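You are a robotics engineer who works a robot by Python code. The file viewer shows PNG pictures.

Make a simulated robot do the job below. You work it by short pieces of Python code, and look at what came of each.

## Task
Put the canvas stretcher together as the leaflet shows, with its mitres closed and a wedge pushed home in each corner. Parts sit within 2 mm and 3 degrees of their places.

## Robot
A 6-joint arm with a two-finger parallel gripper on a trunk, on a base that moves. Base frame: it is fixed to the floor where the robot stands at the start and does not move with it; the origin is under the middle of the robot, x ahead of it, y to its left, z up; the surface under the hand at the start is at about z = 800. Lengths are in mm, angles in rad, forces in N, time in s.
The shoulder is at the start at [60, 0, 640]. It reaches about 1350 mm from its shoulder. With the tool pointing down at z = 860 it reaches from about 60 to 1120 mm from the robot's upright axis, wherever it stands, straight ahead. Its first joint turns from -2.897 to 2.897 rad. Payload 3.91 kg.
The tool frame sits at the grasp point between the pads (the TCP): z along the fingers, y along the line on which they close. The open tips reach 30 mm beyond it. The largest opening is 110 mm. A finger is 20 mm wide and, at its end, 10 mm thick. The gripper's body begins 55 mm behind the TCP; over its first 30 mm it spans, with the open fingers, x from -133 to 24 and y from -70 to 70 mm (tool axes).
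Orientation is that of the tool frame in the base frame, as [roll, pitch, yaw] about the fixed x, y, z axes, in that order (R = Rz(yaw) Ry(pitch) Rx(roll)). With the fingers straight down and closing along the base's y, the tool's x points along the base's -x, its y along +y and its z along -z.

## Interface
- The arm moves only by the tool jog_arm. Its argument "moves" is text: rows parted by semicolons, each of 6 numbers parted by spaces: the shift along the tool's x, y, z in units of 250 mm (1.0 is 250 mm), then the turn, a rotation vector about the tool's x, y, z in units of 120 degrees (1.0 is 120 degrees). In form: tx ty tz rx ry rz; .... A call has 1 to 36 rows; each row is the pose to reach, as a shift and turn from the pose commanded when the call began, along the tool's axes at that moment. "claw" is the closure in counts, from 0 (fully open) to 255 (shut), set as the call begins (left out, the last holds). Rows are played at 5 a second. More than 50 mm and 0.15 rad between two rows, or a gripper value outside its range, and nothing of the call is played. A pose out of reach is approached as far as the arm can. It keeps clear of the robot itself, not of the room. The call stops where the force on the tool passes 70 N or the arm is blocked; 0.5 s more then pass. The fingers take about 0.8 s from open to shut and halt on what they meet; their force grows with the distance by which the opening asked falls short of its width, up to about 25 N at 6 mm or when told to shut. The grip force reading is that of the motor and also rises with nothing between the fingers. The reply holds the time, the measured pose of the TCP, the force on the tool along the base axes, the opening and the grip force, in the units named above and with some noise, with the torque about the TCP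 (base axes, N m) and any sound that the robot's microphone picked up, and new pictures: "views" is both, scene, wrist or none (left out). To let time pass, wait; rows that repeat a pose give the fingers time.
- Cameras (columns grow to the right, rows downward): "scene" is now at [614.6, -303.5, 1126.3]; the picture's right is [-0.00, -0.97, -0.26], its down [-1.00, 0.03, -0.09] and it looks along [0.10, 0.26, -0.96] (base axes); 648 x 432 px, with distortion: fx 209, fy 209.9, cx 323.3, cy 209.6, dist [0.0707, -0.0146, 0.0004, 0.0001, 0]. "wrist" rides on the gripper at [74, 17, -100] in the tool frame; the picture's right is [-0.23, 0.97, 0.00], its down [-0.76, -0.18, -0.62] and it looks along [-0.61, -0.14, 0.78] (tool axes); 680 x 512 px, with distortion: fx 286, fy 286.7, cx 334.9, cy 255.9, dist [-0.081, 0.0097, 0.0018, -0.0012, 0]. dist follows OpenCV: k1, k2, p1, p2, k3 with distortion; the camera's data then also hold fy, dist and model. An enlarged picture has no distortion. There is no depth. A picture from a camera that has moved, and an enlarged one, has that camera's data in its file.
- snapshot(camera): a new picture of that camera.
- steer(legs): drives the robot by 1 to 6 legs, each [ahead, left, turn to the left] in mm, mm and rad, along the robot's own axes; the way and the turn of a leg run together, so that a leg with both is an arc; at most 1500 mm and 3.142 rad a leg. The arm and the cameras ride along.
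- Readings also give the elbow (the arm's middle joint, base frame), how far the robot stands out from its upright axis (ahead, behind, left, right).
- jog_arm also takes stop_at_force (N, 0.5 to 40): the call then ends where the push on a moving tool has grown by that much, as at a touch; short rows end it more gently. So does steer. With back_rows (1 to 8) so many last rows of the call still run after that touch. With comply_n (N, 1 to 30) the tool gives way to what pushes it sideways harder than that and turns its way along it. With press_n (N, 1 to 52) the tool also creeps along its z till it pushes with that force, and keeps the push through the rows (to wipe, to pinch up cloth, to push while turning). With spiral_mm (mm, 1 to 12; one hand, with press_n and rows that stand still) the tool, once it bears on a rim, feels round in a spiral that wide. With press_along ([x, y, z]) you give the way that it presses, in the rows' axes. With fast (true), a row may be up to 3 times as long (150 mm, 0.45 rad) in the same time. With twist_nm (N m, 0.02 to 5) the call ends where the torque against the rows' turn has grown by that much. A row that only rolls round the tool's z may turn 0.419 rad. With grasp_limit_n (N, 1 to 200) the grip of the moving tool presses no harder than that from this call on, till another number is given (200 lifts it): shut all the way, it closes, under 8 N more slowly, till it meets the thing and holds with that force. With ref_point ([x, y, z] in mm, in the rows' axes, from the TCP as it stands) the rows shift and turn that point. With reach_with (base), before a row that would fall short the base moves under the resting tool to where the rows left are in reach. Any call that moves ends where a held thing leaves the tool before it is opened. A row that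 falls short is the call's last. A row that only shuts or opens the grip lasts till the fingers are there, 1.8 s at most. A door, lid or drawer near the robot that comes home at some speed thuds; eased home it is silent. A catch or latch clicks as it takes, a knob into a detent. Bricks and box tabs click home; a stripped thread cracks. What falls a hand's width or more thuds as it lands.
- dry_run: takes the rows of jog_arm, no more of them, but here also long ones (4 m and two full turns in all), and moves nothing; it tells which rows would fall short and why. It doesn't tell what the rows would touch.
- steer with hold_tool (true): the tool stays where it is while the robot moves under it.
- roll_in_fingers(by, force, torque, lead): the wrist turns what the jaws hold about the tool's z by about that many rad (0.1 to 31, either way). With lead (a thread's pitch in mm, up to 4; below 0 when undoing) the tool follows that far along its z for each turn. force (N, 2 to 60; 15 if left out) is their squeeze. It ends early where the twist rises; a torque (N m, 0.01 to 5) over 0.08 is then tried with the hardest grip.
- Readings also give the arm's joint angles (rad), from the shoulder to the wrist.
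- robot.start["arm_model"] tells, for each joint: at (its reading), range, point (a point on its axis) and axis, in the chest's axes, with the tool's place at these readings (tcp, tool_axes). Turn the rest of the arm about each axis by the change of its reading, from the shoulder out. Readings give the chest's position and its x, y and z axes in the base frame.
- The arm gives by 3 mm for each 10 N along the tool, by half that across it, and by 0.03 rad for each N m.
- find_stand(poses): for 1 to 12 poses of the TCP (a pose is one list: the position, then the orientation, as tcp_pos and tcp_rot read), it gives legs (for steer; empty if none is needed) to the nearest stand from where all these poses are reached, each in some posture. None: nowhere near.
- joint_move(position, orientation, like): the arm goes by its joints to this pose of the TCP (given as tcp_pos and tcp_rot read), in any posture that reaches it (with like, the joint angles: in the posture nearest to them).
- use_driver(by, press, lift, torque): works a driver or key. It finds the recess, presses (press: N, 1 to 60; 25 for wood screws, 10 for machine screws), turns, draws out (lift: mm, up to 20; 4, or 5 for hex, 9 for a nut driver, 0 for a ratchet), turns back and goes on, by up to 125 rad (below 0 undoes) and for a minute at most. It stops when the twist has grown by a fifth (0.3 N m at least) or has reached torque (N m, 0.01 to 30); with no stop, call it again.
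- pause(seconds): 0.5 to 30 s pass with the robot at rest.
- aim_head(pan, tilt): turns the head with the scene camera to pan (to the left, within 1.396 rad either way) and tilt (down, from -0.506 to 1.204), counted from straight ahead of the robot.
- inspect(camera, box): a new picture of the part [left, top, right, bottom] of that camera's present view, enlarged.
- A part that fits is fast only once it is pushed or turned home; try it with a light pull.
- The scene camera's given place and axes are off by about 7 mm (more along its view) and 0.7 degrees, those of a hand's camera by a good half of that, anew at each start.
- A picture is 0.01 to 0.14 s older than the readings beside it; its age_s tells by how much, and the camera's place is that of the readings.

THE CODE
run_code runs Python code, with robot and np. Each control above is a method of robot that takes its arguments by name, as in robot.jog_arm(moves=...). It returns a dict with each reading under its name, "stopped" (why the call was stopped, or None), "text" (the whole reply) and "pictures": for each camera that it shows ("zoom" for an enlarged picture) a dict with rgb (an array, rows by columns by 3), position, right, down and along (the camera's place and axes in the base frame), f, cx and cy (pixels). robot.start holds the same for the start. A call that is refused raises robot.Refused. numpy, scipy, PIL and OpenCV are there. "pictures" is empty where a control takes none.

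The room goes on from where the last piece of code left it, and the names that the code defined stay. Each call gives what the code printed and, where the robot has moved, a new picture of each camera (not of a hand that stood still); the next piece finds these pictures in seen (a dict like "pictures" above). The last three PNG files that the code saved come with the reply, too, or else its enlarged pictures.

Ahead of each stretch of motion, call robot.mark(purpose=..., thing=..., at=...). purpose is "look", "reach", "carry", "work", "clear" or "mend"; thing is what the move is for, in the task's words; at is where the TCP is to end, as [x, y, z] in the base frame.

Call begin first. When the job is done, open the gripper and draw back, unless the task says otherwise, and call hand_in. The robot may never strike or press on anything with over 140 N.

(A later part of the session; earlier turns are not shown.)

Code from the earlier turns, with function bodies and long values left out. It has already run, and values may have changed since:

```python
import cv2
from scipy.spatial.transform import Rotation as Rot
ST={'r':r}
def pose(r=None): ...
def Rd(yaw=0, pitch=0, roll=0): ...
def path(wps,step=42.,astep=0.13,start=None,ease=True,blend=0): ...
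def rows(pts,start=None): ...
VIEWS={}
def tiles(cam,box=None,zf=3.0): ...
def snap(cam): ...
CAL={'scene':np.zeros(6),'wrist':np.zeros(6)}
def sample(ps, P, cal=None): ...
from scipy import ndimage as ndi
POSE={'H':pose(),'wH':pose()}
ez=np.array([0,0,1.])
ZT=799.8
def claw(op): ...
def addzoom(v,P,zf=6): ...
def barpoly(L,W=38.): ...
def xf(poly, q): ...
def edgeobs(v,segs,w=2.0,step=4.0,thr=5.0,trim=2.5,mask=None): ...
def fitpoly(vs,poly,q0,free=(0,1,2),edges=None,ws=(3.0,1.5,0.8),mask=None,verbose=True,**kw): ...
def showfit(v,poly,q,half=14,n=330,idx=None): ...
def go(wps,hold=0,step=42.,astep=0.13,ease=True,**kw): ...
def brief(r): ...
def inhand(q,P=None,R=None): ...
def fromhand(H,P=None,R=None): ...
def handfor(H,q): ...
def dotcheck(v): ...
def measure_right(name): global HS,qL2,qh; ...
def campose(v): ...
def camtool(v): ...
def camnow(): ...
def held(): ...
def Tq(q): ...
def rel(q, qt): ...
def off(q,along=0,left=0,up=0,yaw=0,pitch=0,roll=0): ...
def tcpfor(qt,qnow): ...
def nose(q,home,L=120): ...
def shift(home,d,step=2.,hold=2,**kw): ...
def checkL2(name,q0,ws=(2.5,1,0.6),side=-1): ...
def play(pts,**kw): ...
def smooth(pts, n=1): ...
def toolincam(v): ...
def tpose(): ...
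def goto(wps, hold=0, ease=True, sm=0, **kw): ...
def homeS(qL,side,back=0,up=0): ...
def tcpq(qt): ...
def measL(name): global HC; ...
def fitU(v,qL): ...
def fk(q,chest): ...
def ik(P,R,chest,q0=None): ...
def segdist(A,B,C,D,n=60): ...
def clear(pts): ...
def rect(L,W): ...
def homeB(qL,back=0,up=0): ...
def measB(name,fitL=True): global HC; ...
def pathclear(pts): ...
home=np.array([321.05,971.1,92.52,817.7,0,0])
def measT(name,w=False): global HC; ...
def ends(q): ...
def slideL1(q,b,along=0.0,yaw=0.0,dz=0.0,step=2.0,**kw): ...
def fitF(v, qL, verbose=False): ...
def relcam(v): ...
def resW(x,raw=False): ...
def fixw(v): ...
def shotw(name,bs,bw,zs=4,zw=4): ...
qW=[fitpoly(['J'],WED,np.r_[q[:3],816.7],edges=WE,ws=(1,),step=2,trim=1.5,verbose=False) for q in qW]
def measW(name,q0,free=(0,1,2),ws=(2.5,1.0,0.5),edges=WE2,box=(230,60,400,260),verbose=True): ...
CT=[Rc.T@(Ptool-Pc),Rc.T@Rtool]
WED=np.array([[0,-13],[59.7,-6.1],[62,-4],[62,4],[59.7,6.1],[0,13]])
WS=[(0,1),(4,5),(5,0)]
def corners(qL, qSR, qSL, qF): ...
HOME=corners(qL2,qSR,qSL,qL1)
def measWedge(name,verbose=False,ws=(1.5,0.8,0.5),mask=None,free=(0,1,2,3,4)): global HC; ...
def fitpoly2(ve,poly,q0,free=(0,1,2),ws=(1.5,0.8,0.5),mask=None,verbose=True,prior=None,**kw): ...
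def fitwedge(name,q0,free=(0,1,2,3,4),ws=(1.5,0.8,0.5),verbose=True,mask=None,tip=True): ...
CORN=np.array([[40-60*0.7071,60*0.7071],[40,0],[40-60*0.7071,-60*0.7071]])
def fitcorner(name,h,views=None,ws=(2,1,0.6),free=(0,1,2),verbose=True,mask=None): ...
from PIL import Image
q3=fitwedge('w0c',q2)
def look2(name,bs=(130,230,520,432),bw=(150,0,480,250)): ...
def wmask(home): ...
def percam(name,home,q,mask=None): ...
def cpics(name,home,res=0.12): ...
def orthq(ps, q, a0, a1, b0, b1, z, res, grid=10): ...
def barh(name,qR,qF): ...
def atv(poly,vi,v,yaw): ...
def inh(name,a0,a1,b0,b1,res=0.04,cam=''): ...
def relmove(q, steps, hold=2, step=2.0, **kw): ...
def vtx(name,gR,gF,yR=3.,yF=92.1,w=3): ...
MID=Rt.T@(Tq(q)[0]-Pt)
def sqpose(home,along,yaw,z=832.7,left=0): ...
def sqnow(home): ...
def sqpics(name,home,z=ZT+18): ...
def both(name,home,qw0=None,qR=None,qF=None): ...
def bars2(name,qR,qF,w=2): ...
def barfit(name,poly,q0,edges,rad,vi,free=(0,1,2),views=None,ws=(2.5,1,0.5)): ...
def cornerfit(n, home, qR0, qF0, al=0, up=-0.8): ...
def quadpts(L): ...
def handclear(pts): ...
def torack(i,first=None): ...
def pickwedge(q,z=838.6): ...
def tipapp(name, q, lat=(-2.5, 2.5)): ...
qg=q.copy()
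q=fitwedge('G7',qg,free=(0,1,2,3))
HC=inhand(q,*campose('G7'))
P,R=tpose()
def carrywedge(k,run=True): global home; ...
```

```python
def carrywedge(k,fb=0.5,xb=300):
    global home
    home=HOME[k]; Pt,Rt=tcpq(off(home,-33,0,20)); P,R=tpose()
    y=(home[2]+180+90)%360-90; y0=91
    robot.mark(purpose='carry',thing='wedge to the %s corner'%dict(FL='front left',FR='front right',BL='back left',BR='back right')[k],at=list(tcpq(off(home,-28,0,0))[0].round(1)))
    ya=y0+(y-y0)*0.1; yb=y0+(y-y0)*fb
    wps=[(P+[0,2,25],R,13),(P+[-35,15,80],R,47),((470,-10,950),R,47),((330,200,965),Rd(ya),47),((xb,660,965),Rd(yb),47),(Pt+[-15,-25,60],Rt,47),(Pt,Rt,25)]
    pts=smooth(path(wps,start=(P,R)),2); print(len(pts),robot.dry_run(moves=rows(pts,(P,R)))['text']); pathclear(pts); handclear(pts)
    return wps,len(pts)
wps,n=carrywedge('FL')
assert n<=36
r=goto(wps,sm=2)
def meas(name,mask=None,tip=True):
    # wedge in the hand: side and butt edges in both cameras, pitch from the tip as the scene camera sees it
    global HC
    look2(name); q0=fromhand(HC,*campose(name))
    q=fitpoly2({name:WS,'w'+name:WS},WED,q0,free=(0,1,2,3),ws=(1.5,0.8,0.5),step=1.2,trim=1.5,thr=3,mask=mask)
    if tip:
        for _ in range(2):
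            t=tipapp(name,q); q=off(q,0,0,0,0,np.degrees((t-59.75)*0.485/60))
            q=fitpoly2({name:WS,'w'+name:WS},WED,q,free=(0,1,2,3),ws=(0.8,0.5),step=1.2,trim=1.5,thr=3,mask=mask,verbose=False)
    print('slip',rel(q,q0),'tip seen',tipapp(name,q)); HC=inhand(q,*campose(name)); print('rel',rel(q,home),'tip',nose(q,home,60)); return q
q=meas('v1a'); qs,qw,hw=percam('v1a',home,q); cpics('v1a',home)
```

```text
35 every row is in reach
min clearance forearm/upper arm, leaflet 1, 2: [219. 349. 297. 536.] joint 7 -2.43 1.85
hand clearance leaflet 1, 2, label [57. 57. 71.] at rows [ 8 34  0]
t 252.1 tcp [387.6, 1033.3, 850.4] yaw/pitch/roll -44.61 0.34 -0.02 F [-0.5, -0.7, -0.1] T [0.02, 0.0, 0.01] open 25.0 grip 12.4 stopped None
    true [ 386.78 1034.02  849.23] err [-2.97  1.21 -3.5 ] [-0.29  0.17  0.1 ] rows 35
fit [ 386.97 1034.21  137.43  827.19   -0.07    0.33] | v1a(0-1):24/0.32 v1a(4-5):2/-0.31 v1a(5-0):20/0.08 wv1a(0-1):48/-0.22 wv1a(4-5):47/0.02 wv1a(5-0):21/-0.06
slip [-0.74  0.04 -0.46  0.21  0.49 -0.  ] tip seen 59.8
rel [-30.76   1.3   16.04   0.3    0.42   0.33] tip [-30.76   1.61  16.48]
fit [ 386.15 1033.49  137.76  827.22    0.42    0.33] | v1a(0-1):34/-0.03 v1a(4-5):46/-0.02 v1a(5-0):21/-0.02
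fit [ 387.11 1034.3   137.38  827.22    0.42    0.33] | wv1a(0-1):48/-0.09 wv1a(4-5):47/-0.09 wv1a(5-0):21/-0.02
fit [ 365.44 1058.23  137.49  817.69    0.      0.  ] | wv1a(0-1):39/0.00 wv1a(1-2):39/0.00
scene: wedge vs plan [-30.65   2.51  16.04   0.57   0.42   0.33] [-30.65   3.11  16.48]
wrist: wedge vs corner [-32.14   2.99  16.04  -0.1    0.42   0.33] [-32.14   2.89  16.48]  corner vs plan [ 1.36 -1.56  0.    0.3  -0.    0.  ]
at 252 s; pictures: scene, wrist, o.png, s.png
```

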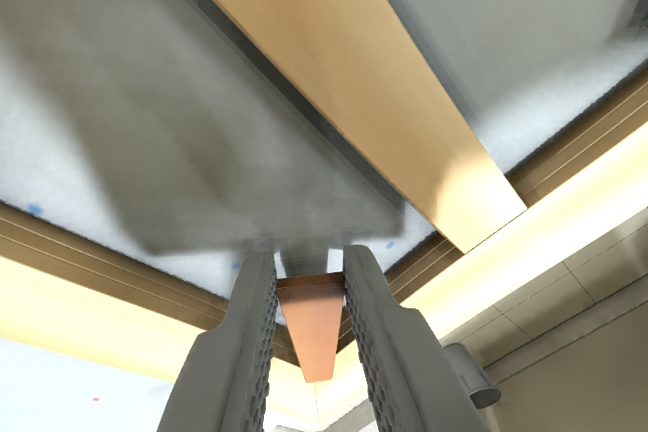

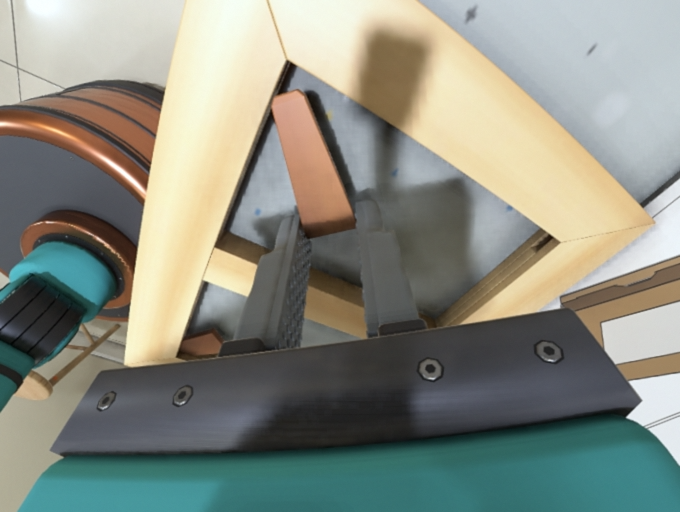

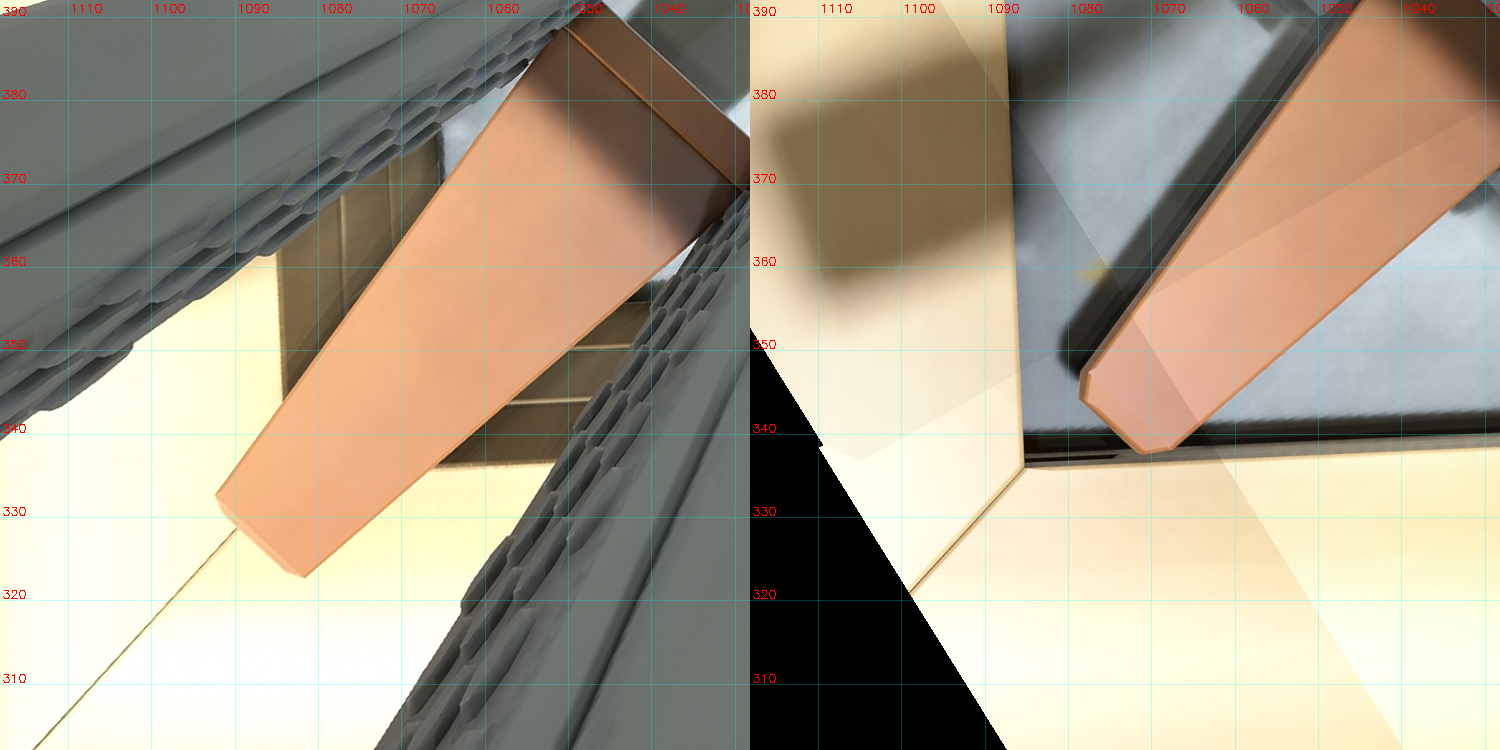

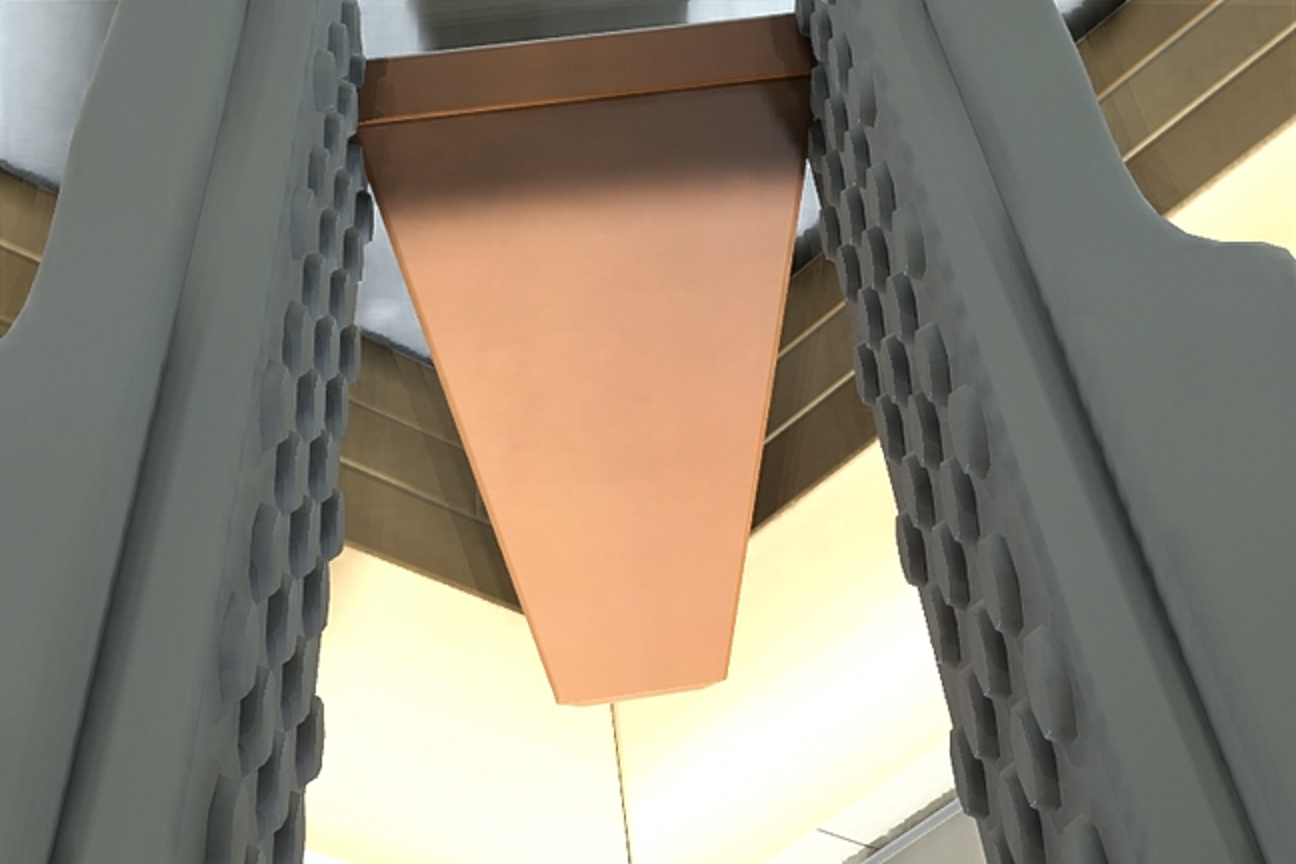

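```python
for v in ['G1','G4','C1','w0c','w0f','w0n','s0','s2','s5','G5','G6','G7','v1a']:
    Pc,Rc=campose(v); P,R=POSE[v]
    d=np.degrees(Rot.from_matrix((Rc@CT[1]).T@R).as_rotvec()); dp=R.T@(P-(Pc+Rc@CT[0]))
    print(v,'reported tool vs camera-derived: rot',d.round(2),'pos',dp.round(2))
print(ST['r']['head pan, tilt']); print(CAL)
def fing(v):
    return VIEWS[v][0]['rgb'][235:300,240:380]
Image.fromarray(np.vstack([np.hstack([cv2.resize(fing(v),None,fx=4,fy=4,interpolation=cv2.INTER_CUBIC) for v in vs]) for vs in (('G4','C1'),('w0c','w0n'),('G7','v1a'))])).save('a.png')
```

```text
G1 reported tool vs camera-derived: rot [ 6.14 22.69  1.2 ] pos [ 56.89 -14.74 -21.92]
G4 reported tool vs camera-derived: rot [-0.13  0.03  0.07] pos [-0.27 -0.01 -0.04]
C1 reported tool vs camera-derived: rot [-0.05 -0.01  0.  ] pos [-0.12 -0.97  0.52]
w0c reported tool vs camera-derived: rot [-0.03 -0.05  0.04] pos [-1.06 -0.19  0.33]
w0f reported tool vs camera-derived: rot [-0.03 -0.   -0.12] pos [-0.44 -0.18 -0.19]
w0n reported tool vs camera-derived: rot [-0.18 -0.08  0.06] pos [ 0.32 -0.95  0.01]
s0 reported tool vs camera-derived: rot [-0.13 -0.11 -0.12] pos [-0.64 -0.18  0.45]
s2 reported tool vs camera-derived: rot [-0.16 -0.05 -0.03] pos [ 0.72 -0.16 -0.95]
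s5 reported tool vs camera-derived: rot [-0.17 -0.08  0.02] pos [-1.37 -0.93 -0.64]
G5 reported tool vs camera-derived: rot [-0.14  0.   -0.16] pos [-0.66  0.39  0.37]
G6 reported tool vs camera-derived: rot [-0.13  0.   -0.15] pos [ 0.05 -0.59  0.47]
G7 reported tool vs camera-derived: rot [ 0.01 -0.03 -0.03] pos [ 0.82 -0.09 -0.01]
v1a reported tool vs camera-derived: rot [-0.09 -0.01  0.  ] pos [-1.09  0.06 -1.16]
[-0.112, 0.45]
{'scene': array([-11.12712589,   8.33953181,  -1.52414238,  -0.0077698 ,  -0.00425016,   0.00679382]), 'wrist': array([ 1.92740407, -5.53408868,  6.79065565,  0.00750519, -0.00919415, -0.00148034]), 'fix': array([0., 0., 0., 0., 0., 0.])}
at 252 s; pictures: a.png
```

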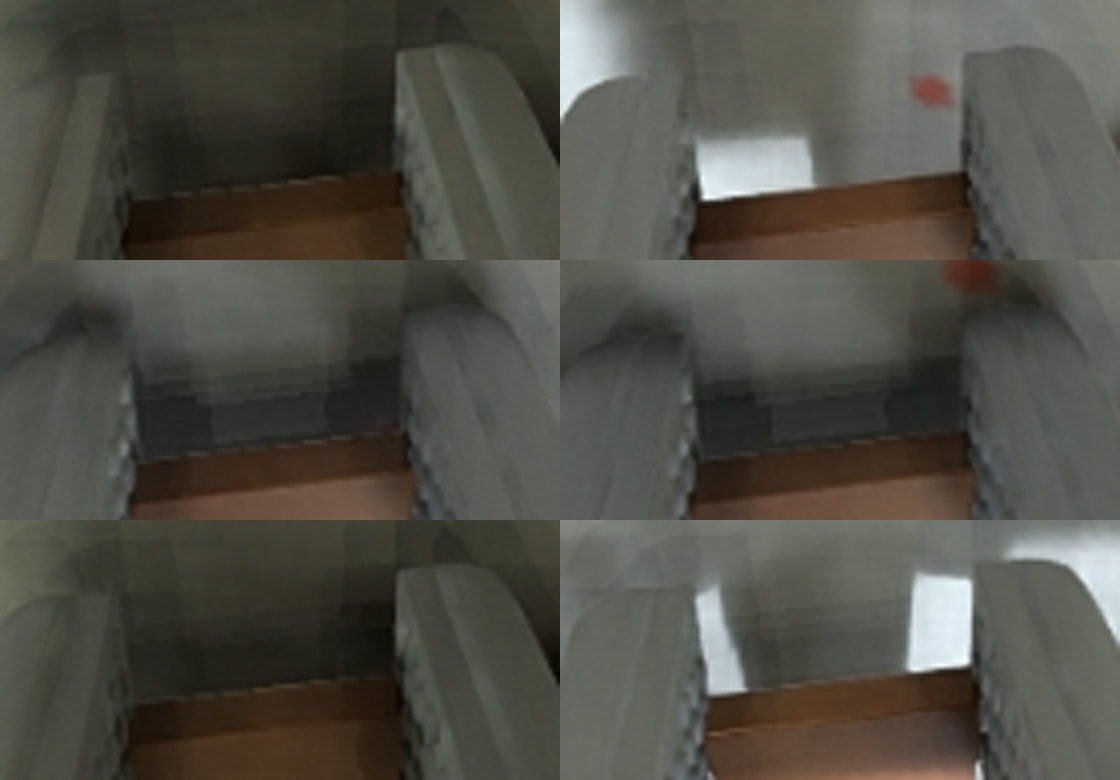

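```python
def virt(v,x0=-0.45,x1=0.45,y0=0.1,y1=1.0,f=1000):
    Pc,Rc=campose(v); X,Y=np.meshgrid(np.arange(x0,x1,1/f),np.arange(y0,y1,1/f)); D=np.stack([X,Y,np.ones_like(X)],-1)
    return sample(VIEWS[v],Pc+100*D@Rc.T)
A=virt('G7'); B=virt('v1a'); Image.fromarray(np.hstack([A,B])).save('a.png')
def gm(I):
    g=np.log(cv2.GaussianBlur(I.astype(np.float32),(0,0),1.5).mean(2)+10); return np.hypot(cv2.Sobel(g,5,1,0),cv2.Sobel(g,5,0,1))
Image.fromarray(np.clip(np.stack([gm(A),gm(B),gm(B)],-1)*900,0,255).astype(np.uint8)).resize((1350,1350)).save('b.png')
```

```text
at 252 s; pictures: a.png, b.png
```

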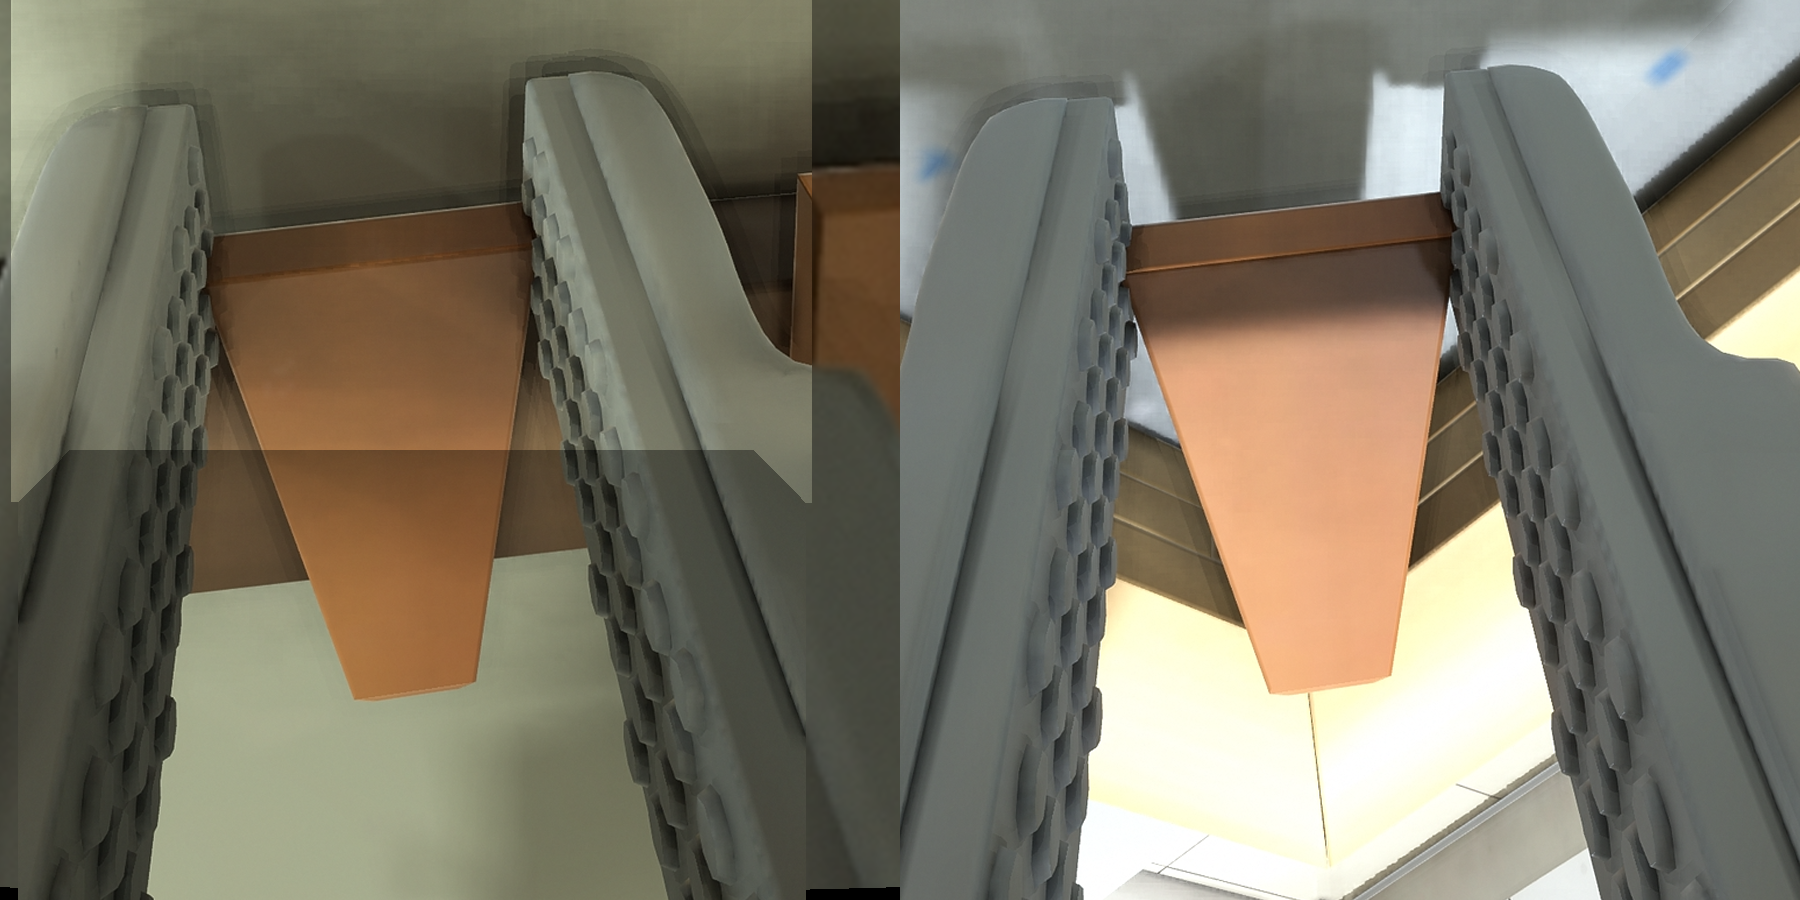

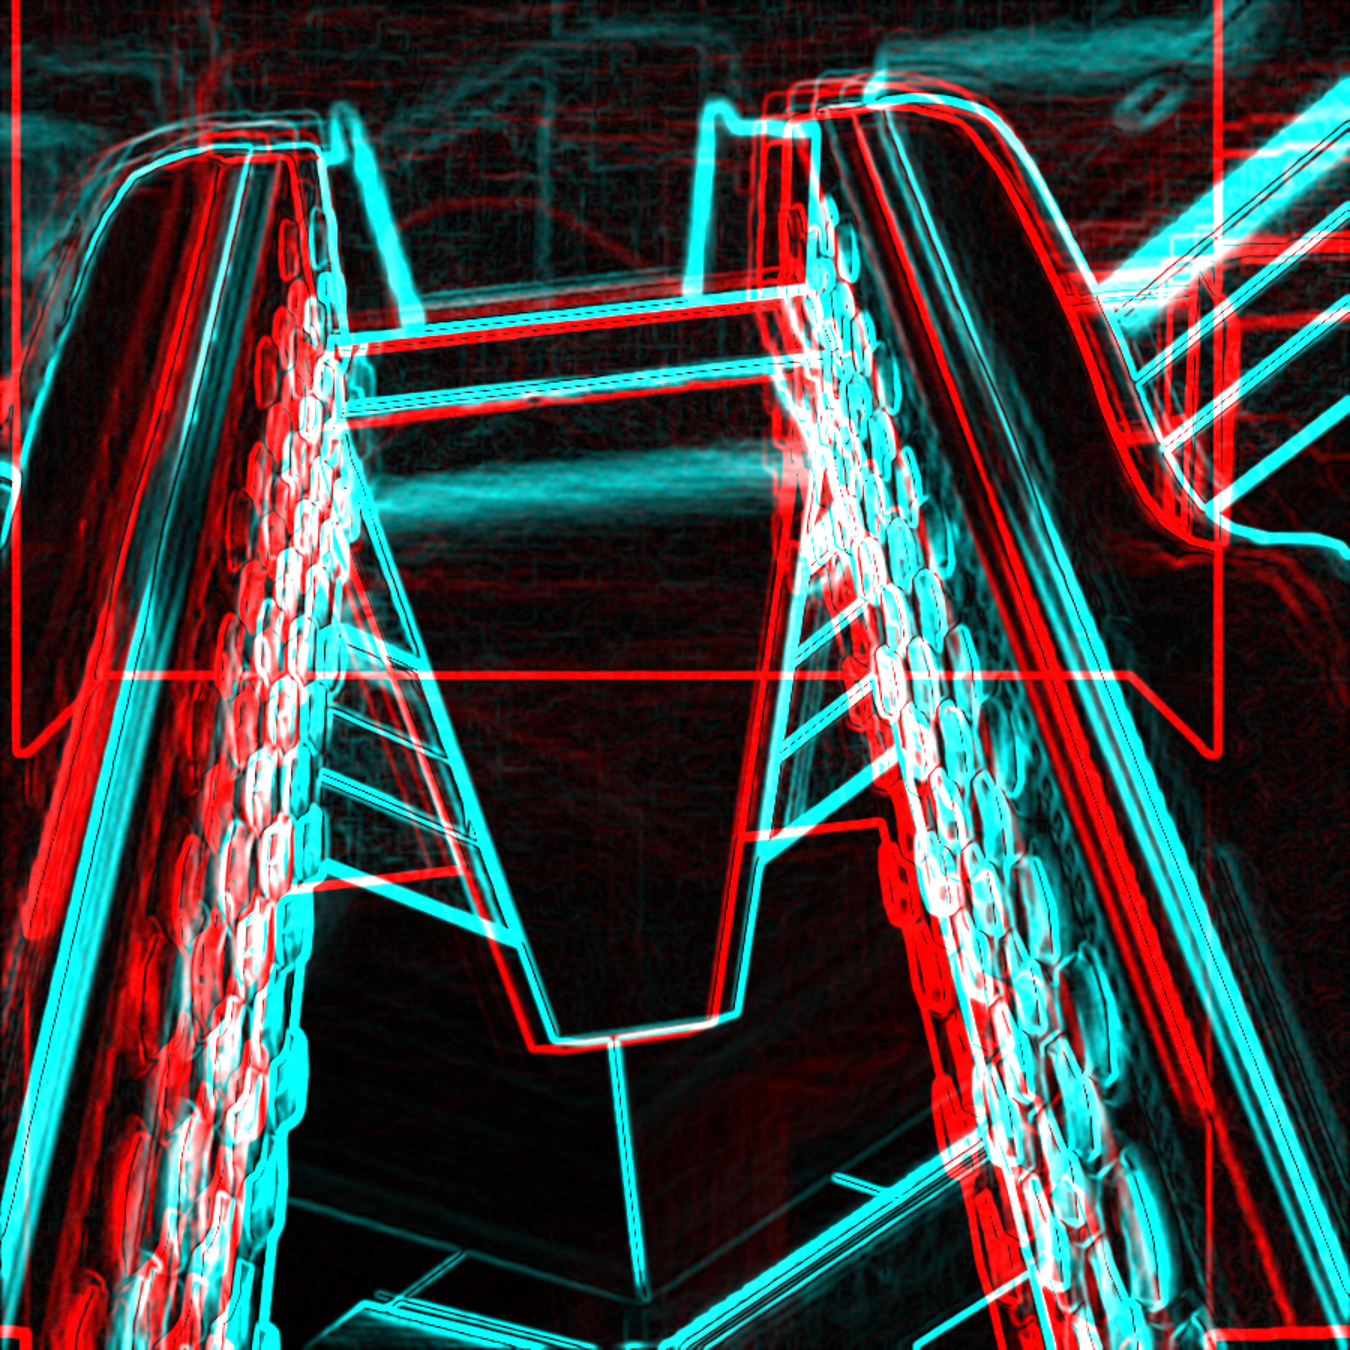

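```python
qG7=fitwedge('G7',off(qg,1,-0.7,0,1.7),free=(0,1,2,3)); HC=inhand(qG7,*campose('G7')); HC0=HC
def vertexfit(v,home,h0=None,rad=(6,30),z=ZT+18,ws=(2,1,0.6),verbose=False):
    # the inner corner from the two inner top edges that a camera sees near it
    h2=(home if h0 is None else h0).copy(); h2[3]=z; c=xf([[40,0]],h2)[0]
    f=fitpoly2({v:[(0,1),(1,2)]},CORN,h2,free=(0,1),ws=ws,step=1.0,trim=1.5,thr=3,verbose=verbose,mask=lambda v_,P:rad[0]<np.linalg.norm((P-c)[:2])<rad[1]); f[3]=home[3]; return f
def meas(name,mask=None,tip=True,rad=(3,17),look=True,verbose=False):
    global HC
    if look: look2(name)
    else: fixw(name)
    q0=fromhand(HC,*campose(name))
    qs=fitpoly2({name:WS},WED,q0,free=(0,1,2),ws=(2.2,1.2,0.8,0.5),step=1.2,trim=1.5,thr=3,mask=mask,verbose=verbose)
    t=tipapp(name,qs) if tip else 59.75
    qw=fitpoly2({'w'+name:WS},WED,q0,free=(0,1,2),ws=(2.2,1.2,0.8,0.5),step=1.2,trim=1.5,thr=3,mask=mask,verbose=verbose)
    d=xf([[20,0]],qs)[0]-xf([[20,0]],qw)[0]
    for p in VIEWS['w'+name]: p['position']=p['position']+d
    HC=inhand(qs,*campose(name))
    hw=vertexfit('w'+name,home,rad=(3,45),ws=(3,1.5,0.6),verbose=verbose); hs=vertexfit(name,home,hw,rad=rad,ws=(1.5,0.8,0.5),verbose=verbose)
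    Pc=campose(name)[0]; Pw=VIEWS['w'+name][0]['position']; a=xf([[40,0]],hs)[0]; b=xf([[40,0]],hw)[0]; a[2]=b[2]=ZT+18
    d1=a-Pc; d2=b-Pw; tt=np.linalg.lstsq(np.c_[d1,-d2],Pw-Pc,rcond=None)[0]; X1=Pc+tt[0]*d1; X2=Pw+tt[1]*d2; X=(X1+X2)/2
    print('slip',rel(qs,q0)[[0,1,3]],'wrist shift',d[:2].round(2),'yaw s-w %.2f'%(qs[2]-qw[2]),'tip seen',t,'-> pitch slip %.2f'%np.degrees((t-59.75)*0.485/60))
    print('corner',X.round(2),'miss %.2f'%np.linalg.norm(X1-X2),'vs home',rel(hw,home)[:2],rel(hs,home)[:2])
    print('wedge vs home',rel(qs,home),'tip',nose(qs,home,60)); return qs,X,hw
q,X,hw=meas('v1a',look=False,rad=(8,24),verbose=True)
```

```text
fit [598.87 -91.97 -87.17 816.75  -0.     0.  ] | G7(0-1):50/0.01 G7(4-5):50/-0.08 G7(5-0):21/0.01 G7(1-4):10/0.03 wG7(0-1):48/-0.11 wG7(4-5):49/-0.00 wG7(5-0):20/-0.07 wG7(2-3):6/-0.12
fit [ 386.24 1032.9   137.31  827.68   -0.07    0.33] | v1a(0-1):50/-0.08 v1a(4-5):47/-0.08 v1a(5-0):21/-0.02
fit [ 386.96 1034.57  137.48  827.68   -0.07    0.33] | wv1a(0-1):48/-0.04 wv1a(4-5):47/-0.05 wv1a(5-0):20/-0.01
fit [ 364.73 1056.59  137.19  817.69    0.      0.  ] | wv1a(0-1):43/0.02 wv1a(1-2):42/0.01
fit [ 364.48 1056.83  137.19  817.69    0.      0.  ] | v1a(0-1):9/-0.04 v1a(1-2):17/-0.00
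slip [-1.09  1.63  0.01] wrist shift [-0.68 -1.62] yaw s-w -0.18 tip seen 60.25 -> pitch slip 0.23
corner [ 335.39 1083.79  817.86] miss 0.03 vs home [0.76 0.12] [1.11 0.12]
wedge vs home [-31.12   2.89  16.5    0.12  -0.07   0.33] tip [-31.12   3.02  16.43]
at 252 s; pictures: none, as the robot has not moved
```

```python
def sethome(X,yaw):
    global home
    home=off(np.array([X[0],X[1],yaw,ZT+11.5,0,0]),-40); return home
HOME['FL']=sethome(X,137.3)
Pa,Ra=tcpq(off(home,-31,0,8,0,-0.05)); Pb,Rb=tcpq(off(home,-29,0,0.25,0,-0.05))
r=goto([(Pa,Ra,5),(Pb,Rb,3)],hold=2,ease=False)
q,X,hw=meas('v1b',rad=(2,15),verbose=True); cpics('v1b',home)
```

```text
t 253.5 tcp [386.2, 1036.8, 832.6] yaw/pitch/roll -44.61 0.40 0.44 F [-0.8, -0.3, -0.1] T [-0.03, -0.02, 0.0] open 25.0 grip 12.6 stopped None
    ['mean force: [0.14, 0.43, -0.27]']
    true [ 386.54 1037.56  832.39] err [-0.02 -0.45 -0.6 ] [ 0.01 -0.08  0.01] rows 7
fit [ 386.01 1036.64  137.33  810.83   -0.1    -0.06] | v1b(0-1):50/-0.05 v1b(4-5):50/-0.05 v1b(5-0):21/-0.07
fit [ 386.79 1038.17  137.41  810.83   -0.1    -0.06] | wv1b(0-1):48/-0.05 wv1b(4-5):47/-0.04 wv1b(5-0):21/0.03
fit [ 364.75 1057.12  137.3   817.69   -0.      0.  ] | wv1b(0-1):43/-0.01 wv1b(1-2):43/0.01
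fit [ 364.94 1056.97  137.3   817.69   -0.      0.  ] | v1b(0-1):13/-0.00 v1b(1-2):13/-0.00
slip [ 0.13 -0.01  0.03] wrist shift [-0.76 -1.52] yaw s-w -0.08 tip seen 60.65 -> pitch slip 0.42
corner [ 335.36 1084.24  817.6 ] miss 0.04 vs home [ 0.33 -0.32] [ 0.1  -0.34]
wedge vs home [-29.18   0.32  -0.35   0.03  -0.1   -0.06] tip [-29.18   0.35  -0.45]
at 254 s; pictures: scene, wrist, o.png, s.png
```

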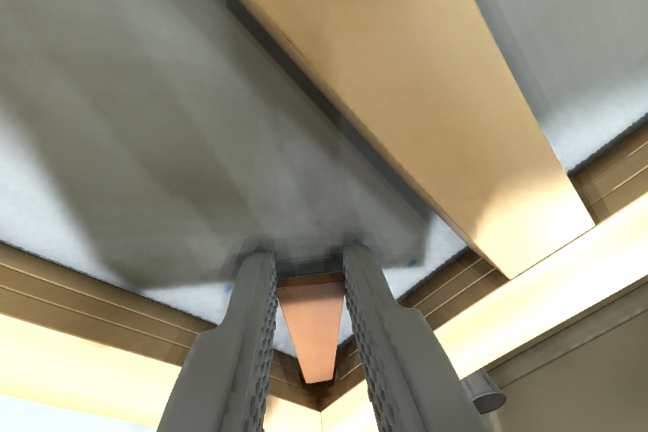

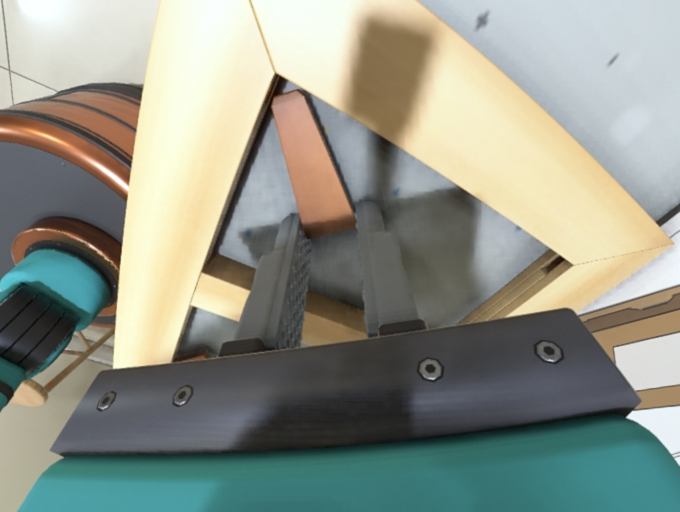

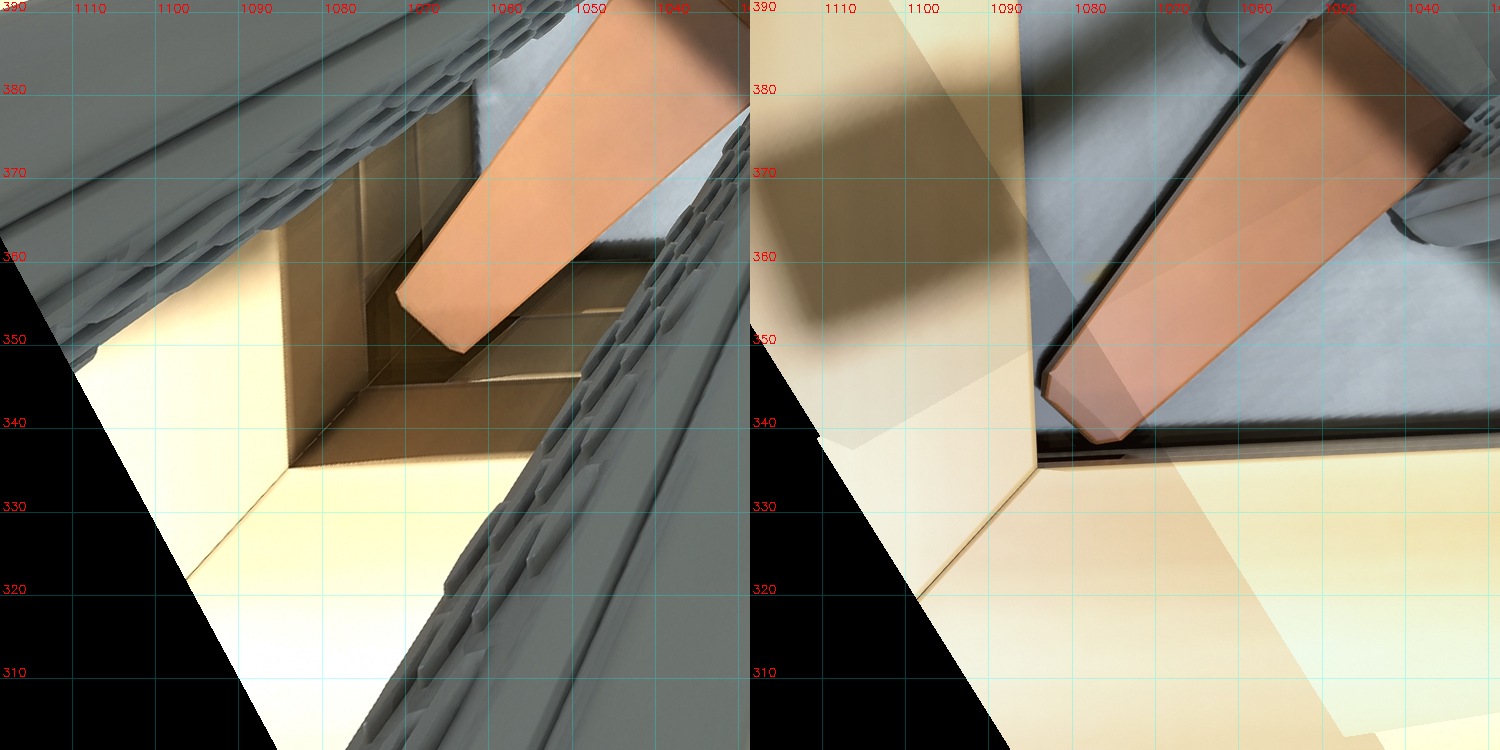

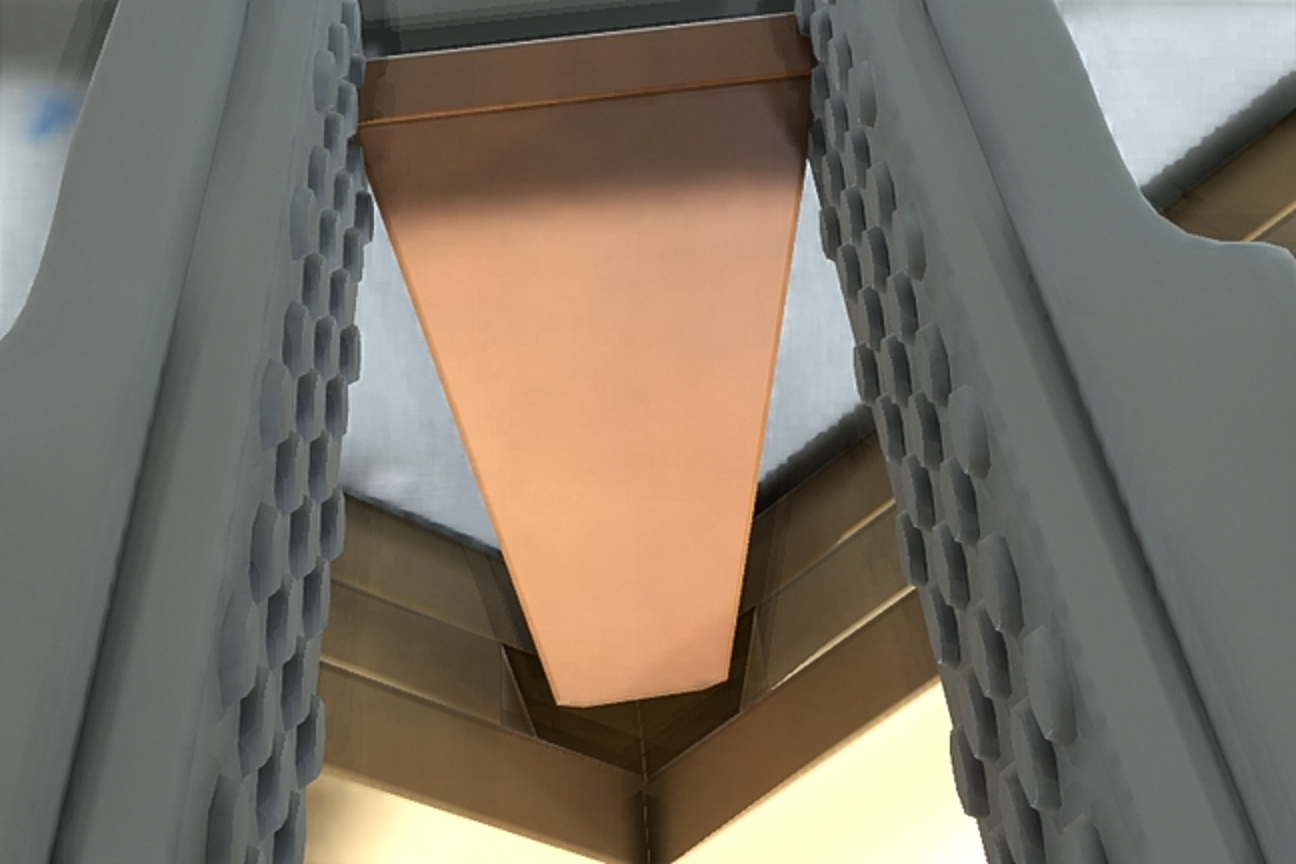

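```python
def strip(name,q,a0,a1,b0=-7,b1=7,res=0.025,cam=''):
    P,R=Tq(q); X,Y=np.meshgrid(np.arange(a0,a1,res),np.arange(b1,b0,-res*2)); W=P+np.stack([X,Y,0*X],-1)@R.T
    im=sample(VIEWS[cam+name],W).copy()
    for x in range(int(np.ceil(a0)),int(a1)+1):
        c_=int((x-a0)/res); cv2.line(im,(c_,0),(c_,14),(0,255,255),1); cv2.putText(im,str(x),(c_+2,26),0,0.4,(255,0,0),1)
    return im
def sceneonly(name,q0): return fitpoly2({name:WS},WED,q0,free=(0,1,2),ws=(1.2,0.8,0.5),step=1.2,trim=1.5,thr=3)
qq={'G7':sceneonly('G7',qG7),'v1a':sceneonly('v1a',fromhand(HC,*campose('v1a'))),'v1b':q,'w0c':sceneonly('w0c',np.r_[392.96,909.68,-132.5,811.38,0.1,-0.15])}
Image.fromarray(np.vstack([np.hstack([strip(n,qq[n],-7,3),strip(n,qq[n],55,65)]) for n in qq])).save('a.png')
def tipapp(name,q,lat=(-2.5,2.5),show=False):
    P,R=Tq(q); xs=np.arange(54,67,0.05); X,Y=np.meshgrid(xs,np.linspace(lat[0],lat[1],21)); W=P+np.stack([X,Y,0*X],-1)@R.T
    im=sample(VIEWS[name],W).astype(float).mean(0); g=np.linalg.norm(ndi.gaussian_filter1d(im,2,axis=0,order=1),axis=1)
    return round(xs[g.argmax()],2)
print({n:tipapp(n,qq[n]) for n in qq})
```

```text
fit [598.92 -91.98 -87.17 816.75  -0.     0.  ] | G7(0-1):50/-0.03 G7(4-5):50/-0.03 G7(5-0):21/0.00
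fit [ 386.24 1032.9   137.31  827.68   -0.07    0.33] | v1a(0-1):50/-0.08 v1a(4-5):47/-0.08 v1a(5-0):21/-0.02
fit [ 392.95  909.66 -132.52  811.38    0.1    -0.15] | w0c(0-1):50/-0.04 w0c(4-5):49/-0.05 w0c(5-0):21/-0.00
{'G7': np.float64(59.8), 'v1a': np.float64(60.25), 'v1b': np.float64(60.2), 'w0c': np.float64(60.45)}
at 254 s; pictures: a.png
```

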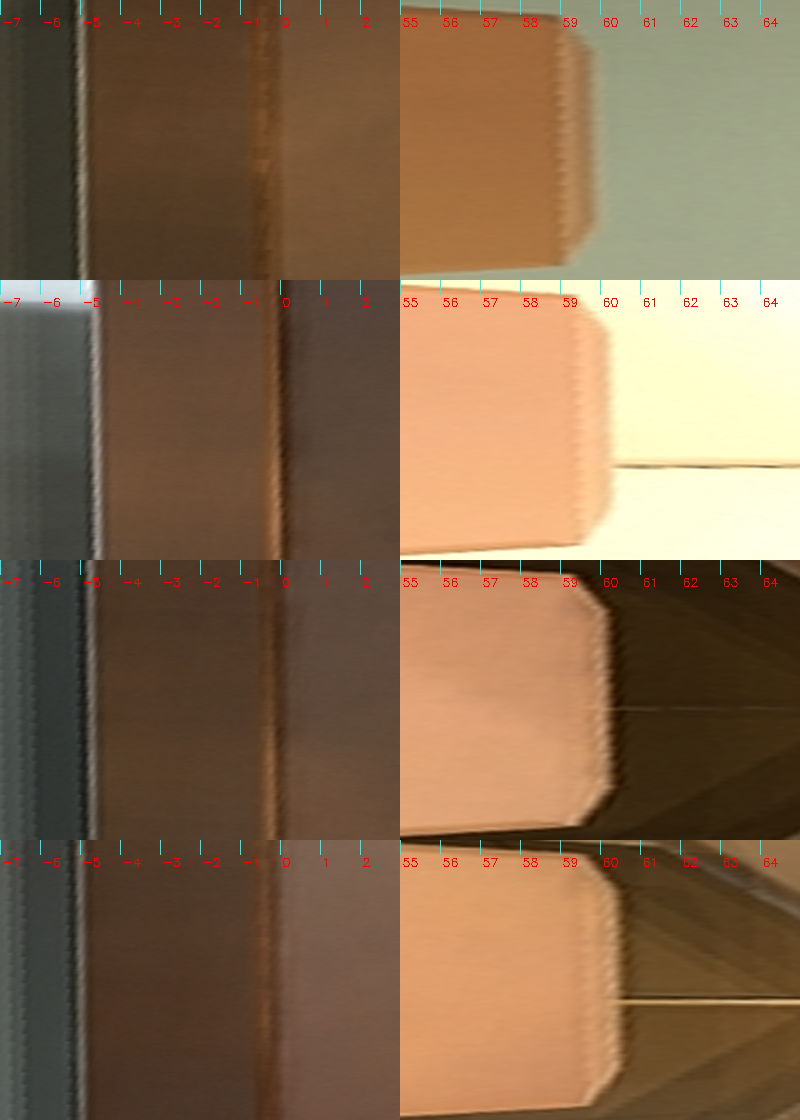

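```python
def lowapp(name,q):
    P,R=Tq(q); xs=np.arange(-7,-3,0.025); X,Y=np.meshgrid(xs,np.linspace(-7,7,41)); W=P+np.stack([X,Y,0*X],-1)@R.T
    im=sample(VIEWS[name],W).astype(float).mean(0)[:,2]; g=-ndi.gaussian_filter1d(im,5,order=2); return round(xs[g.argmax()],2)
LOW=lowapp('G7',qq['G7']); TIP=59.82; print(LOW,{n:lowapp(n,qq[n]) for n in qq})
def meas(name,mask=None,tip=True,rad=(2,15),look=True,verbose=False):
    global HC
    if look: look2(name)
    else: fixw(name)
    q0=fromhand(HC,*campose(name))
    qs=fitpoly2({name:WS},WED,q0,free=(0,1,2),ws=(2.2,1.2,0.8,0.5),step=1.2,trim=1.5,thr=3,mask=mask,verbose=verbose)
    qs=off(qs,(lowapp(name,qs)-LOW)*1.09)
    t=tipapp(name,qs) if tip else TIP
    qw=fitpoly2({'w'+name:WS},WED,q0,free=(0,1,2),ws=(2.2,1.2,0.8,0.5),step=1.2,trim=1.5,thr=3,mask=mask,verbose=verbose)
    d=xf([[20,0]],qs)[0]-xf([[20,0]],qw)[0]
    for p in VIEWS['w'+name]: p['position']=p['position']+d
    HC=inhand(qs,*campose(name))
    hw=vertexfit('w'+name,home,rad=(3,45),ws=(3,1.5,0.6),verbose=verbose); hs=vertexfit(name,home,hw,rad=rad,ws=(1.5,0.8,0.5),verbose=verbose)
    Pc=campose(name)[0]; Pw=VIEWS['w'+name][0]['position']; a=xf([[40,0]],hs)[0]; b=xf([[40,0]],hw)[0]; a[2]=b[2]=ZT+18
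    d1=a-Pc; d2=b-Pw; tt=np.linalg.lstsq(np.c_[d1,-d2],Pw-Pc,rcond=None)[0]; X1=Pc+tt[0]*d1; X2=Pw+tt[1]*d2; X=(X1+X2)/2
    print('slip',rel(qs,q0)[[0,1,3]],'wrist shift',d[:2].round(2),'yaw s-w %.2f'%(qs[2]-qw[2]),'tip seen',t,'-> pitch slip %.2f'%np.degrees((t-TIP)*0.485/60))
    print('corner',X.round(2),'miss %.2f'%np.linalg.norm(X1-X2),'vs home',rel(hw,home)[:2],rel(hs,home)[:2])
    print('wedge vs home',rel(qs,home),'tip',nose(qs,home,60)); return qs,X,hw
q,X,hw=meas('v1b',look=False); HOME['FL']=sethome(X,137.3); d=rel(q,home); print(d)
r=relmove(q,[(1.5,-d[1],-0.03-d[2],0,-d[4],0)],step=1.0)
q,X,hw=meas('v1c'); cpics('v1c',home)
```

```text
-4.95 {'G7': np.float64(-4.95), 'v1a': np.float64(-4.6), 'v1b': np.float64(-4.72), 'w0c': np.float64(-4.97)}
slip [ 0.25 -0.    0.  ] wrist shift [-0.94 -1.35] yaw s-w -0.08 tip seen 59.95 -> pitch slip 0.06
corner [ 335.18 1084.41  817.5 ] miss 0.06 vs home [ 0.58 -0.32] [ 0.1  -0.34]
wedge vs home [-28.93   0.32  -0.35   0.03  -0.1   -0.06] tip [-28.93   0.35  -0.45]
[-29.5    0.63  -0.35   0.03  -0.1   -0.06]
t 254.4 tcp [386.7, 1039.4, 833.3] yaw/pitch/roll -44.61 0.40 0.44 F [0.1, 0.3, -0.2] T [-0.02, 0.02, 0.01] open 25.0 grip 12.0 stopped None
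    ['mean force: [-0.09, 0.02, -0.37]']
    err [1.15 1.15 0.38] [-0.07 -0.07 -0.  ] rows 4
slip [ 0.01  0.01 -0.01] wrist shift [-0.95 -1.35] yaw s-w -0.07 tip seen 59.95 -> pitch slip 0.06
corner [ 335.18 1084.37  817.46] miss 0.08 vs home [-0.01  0.02] [-0.62 -0.01]
wedge vs home [-28.55  -0.53  -0.05   0.02  -0.1   -0.06] tip [-28.55  -0.51  -0.15]
at 254 s; pictures: scene, wrist, o.png, s.png
```

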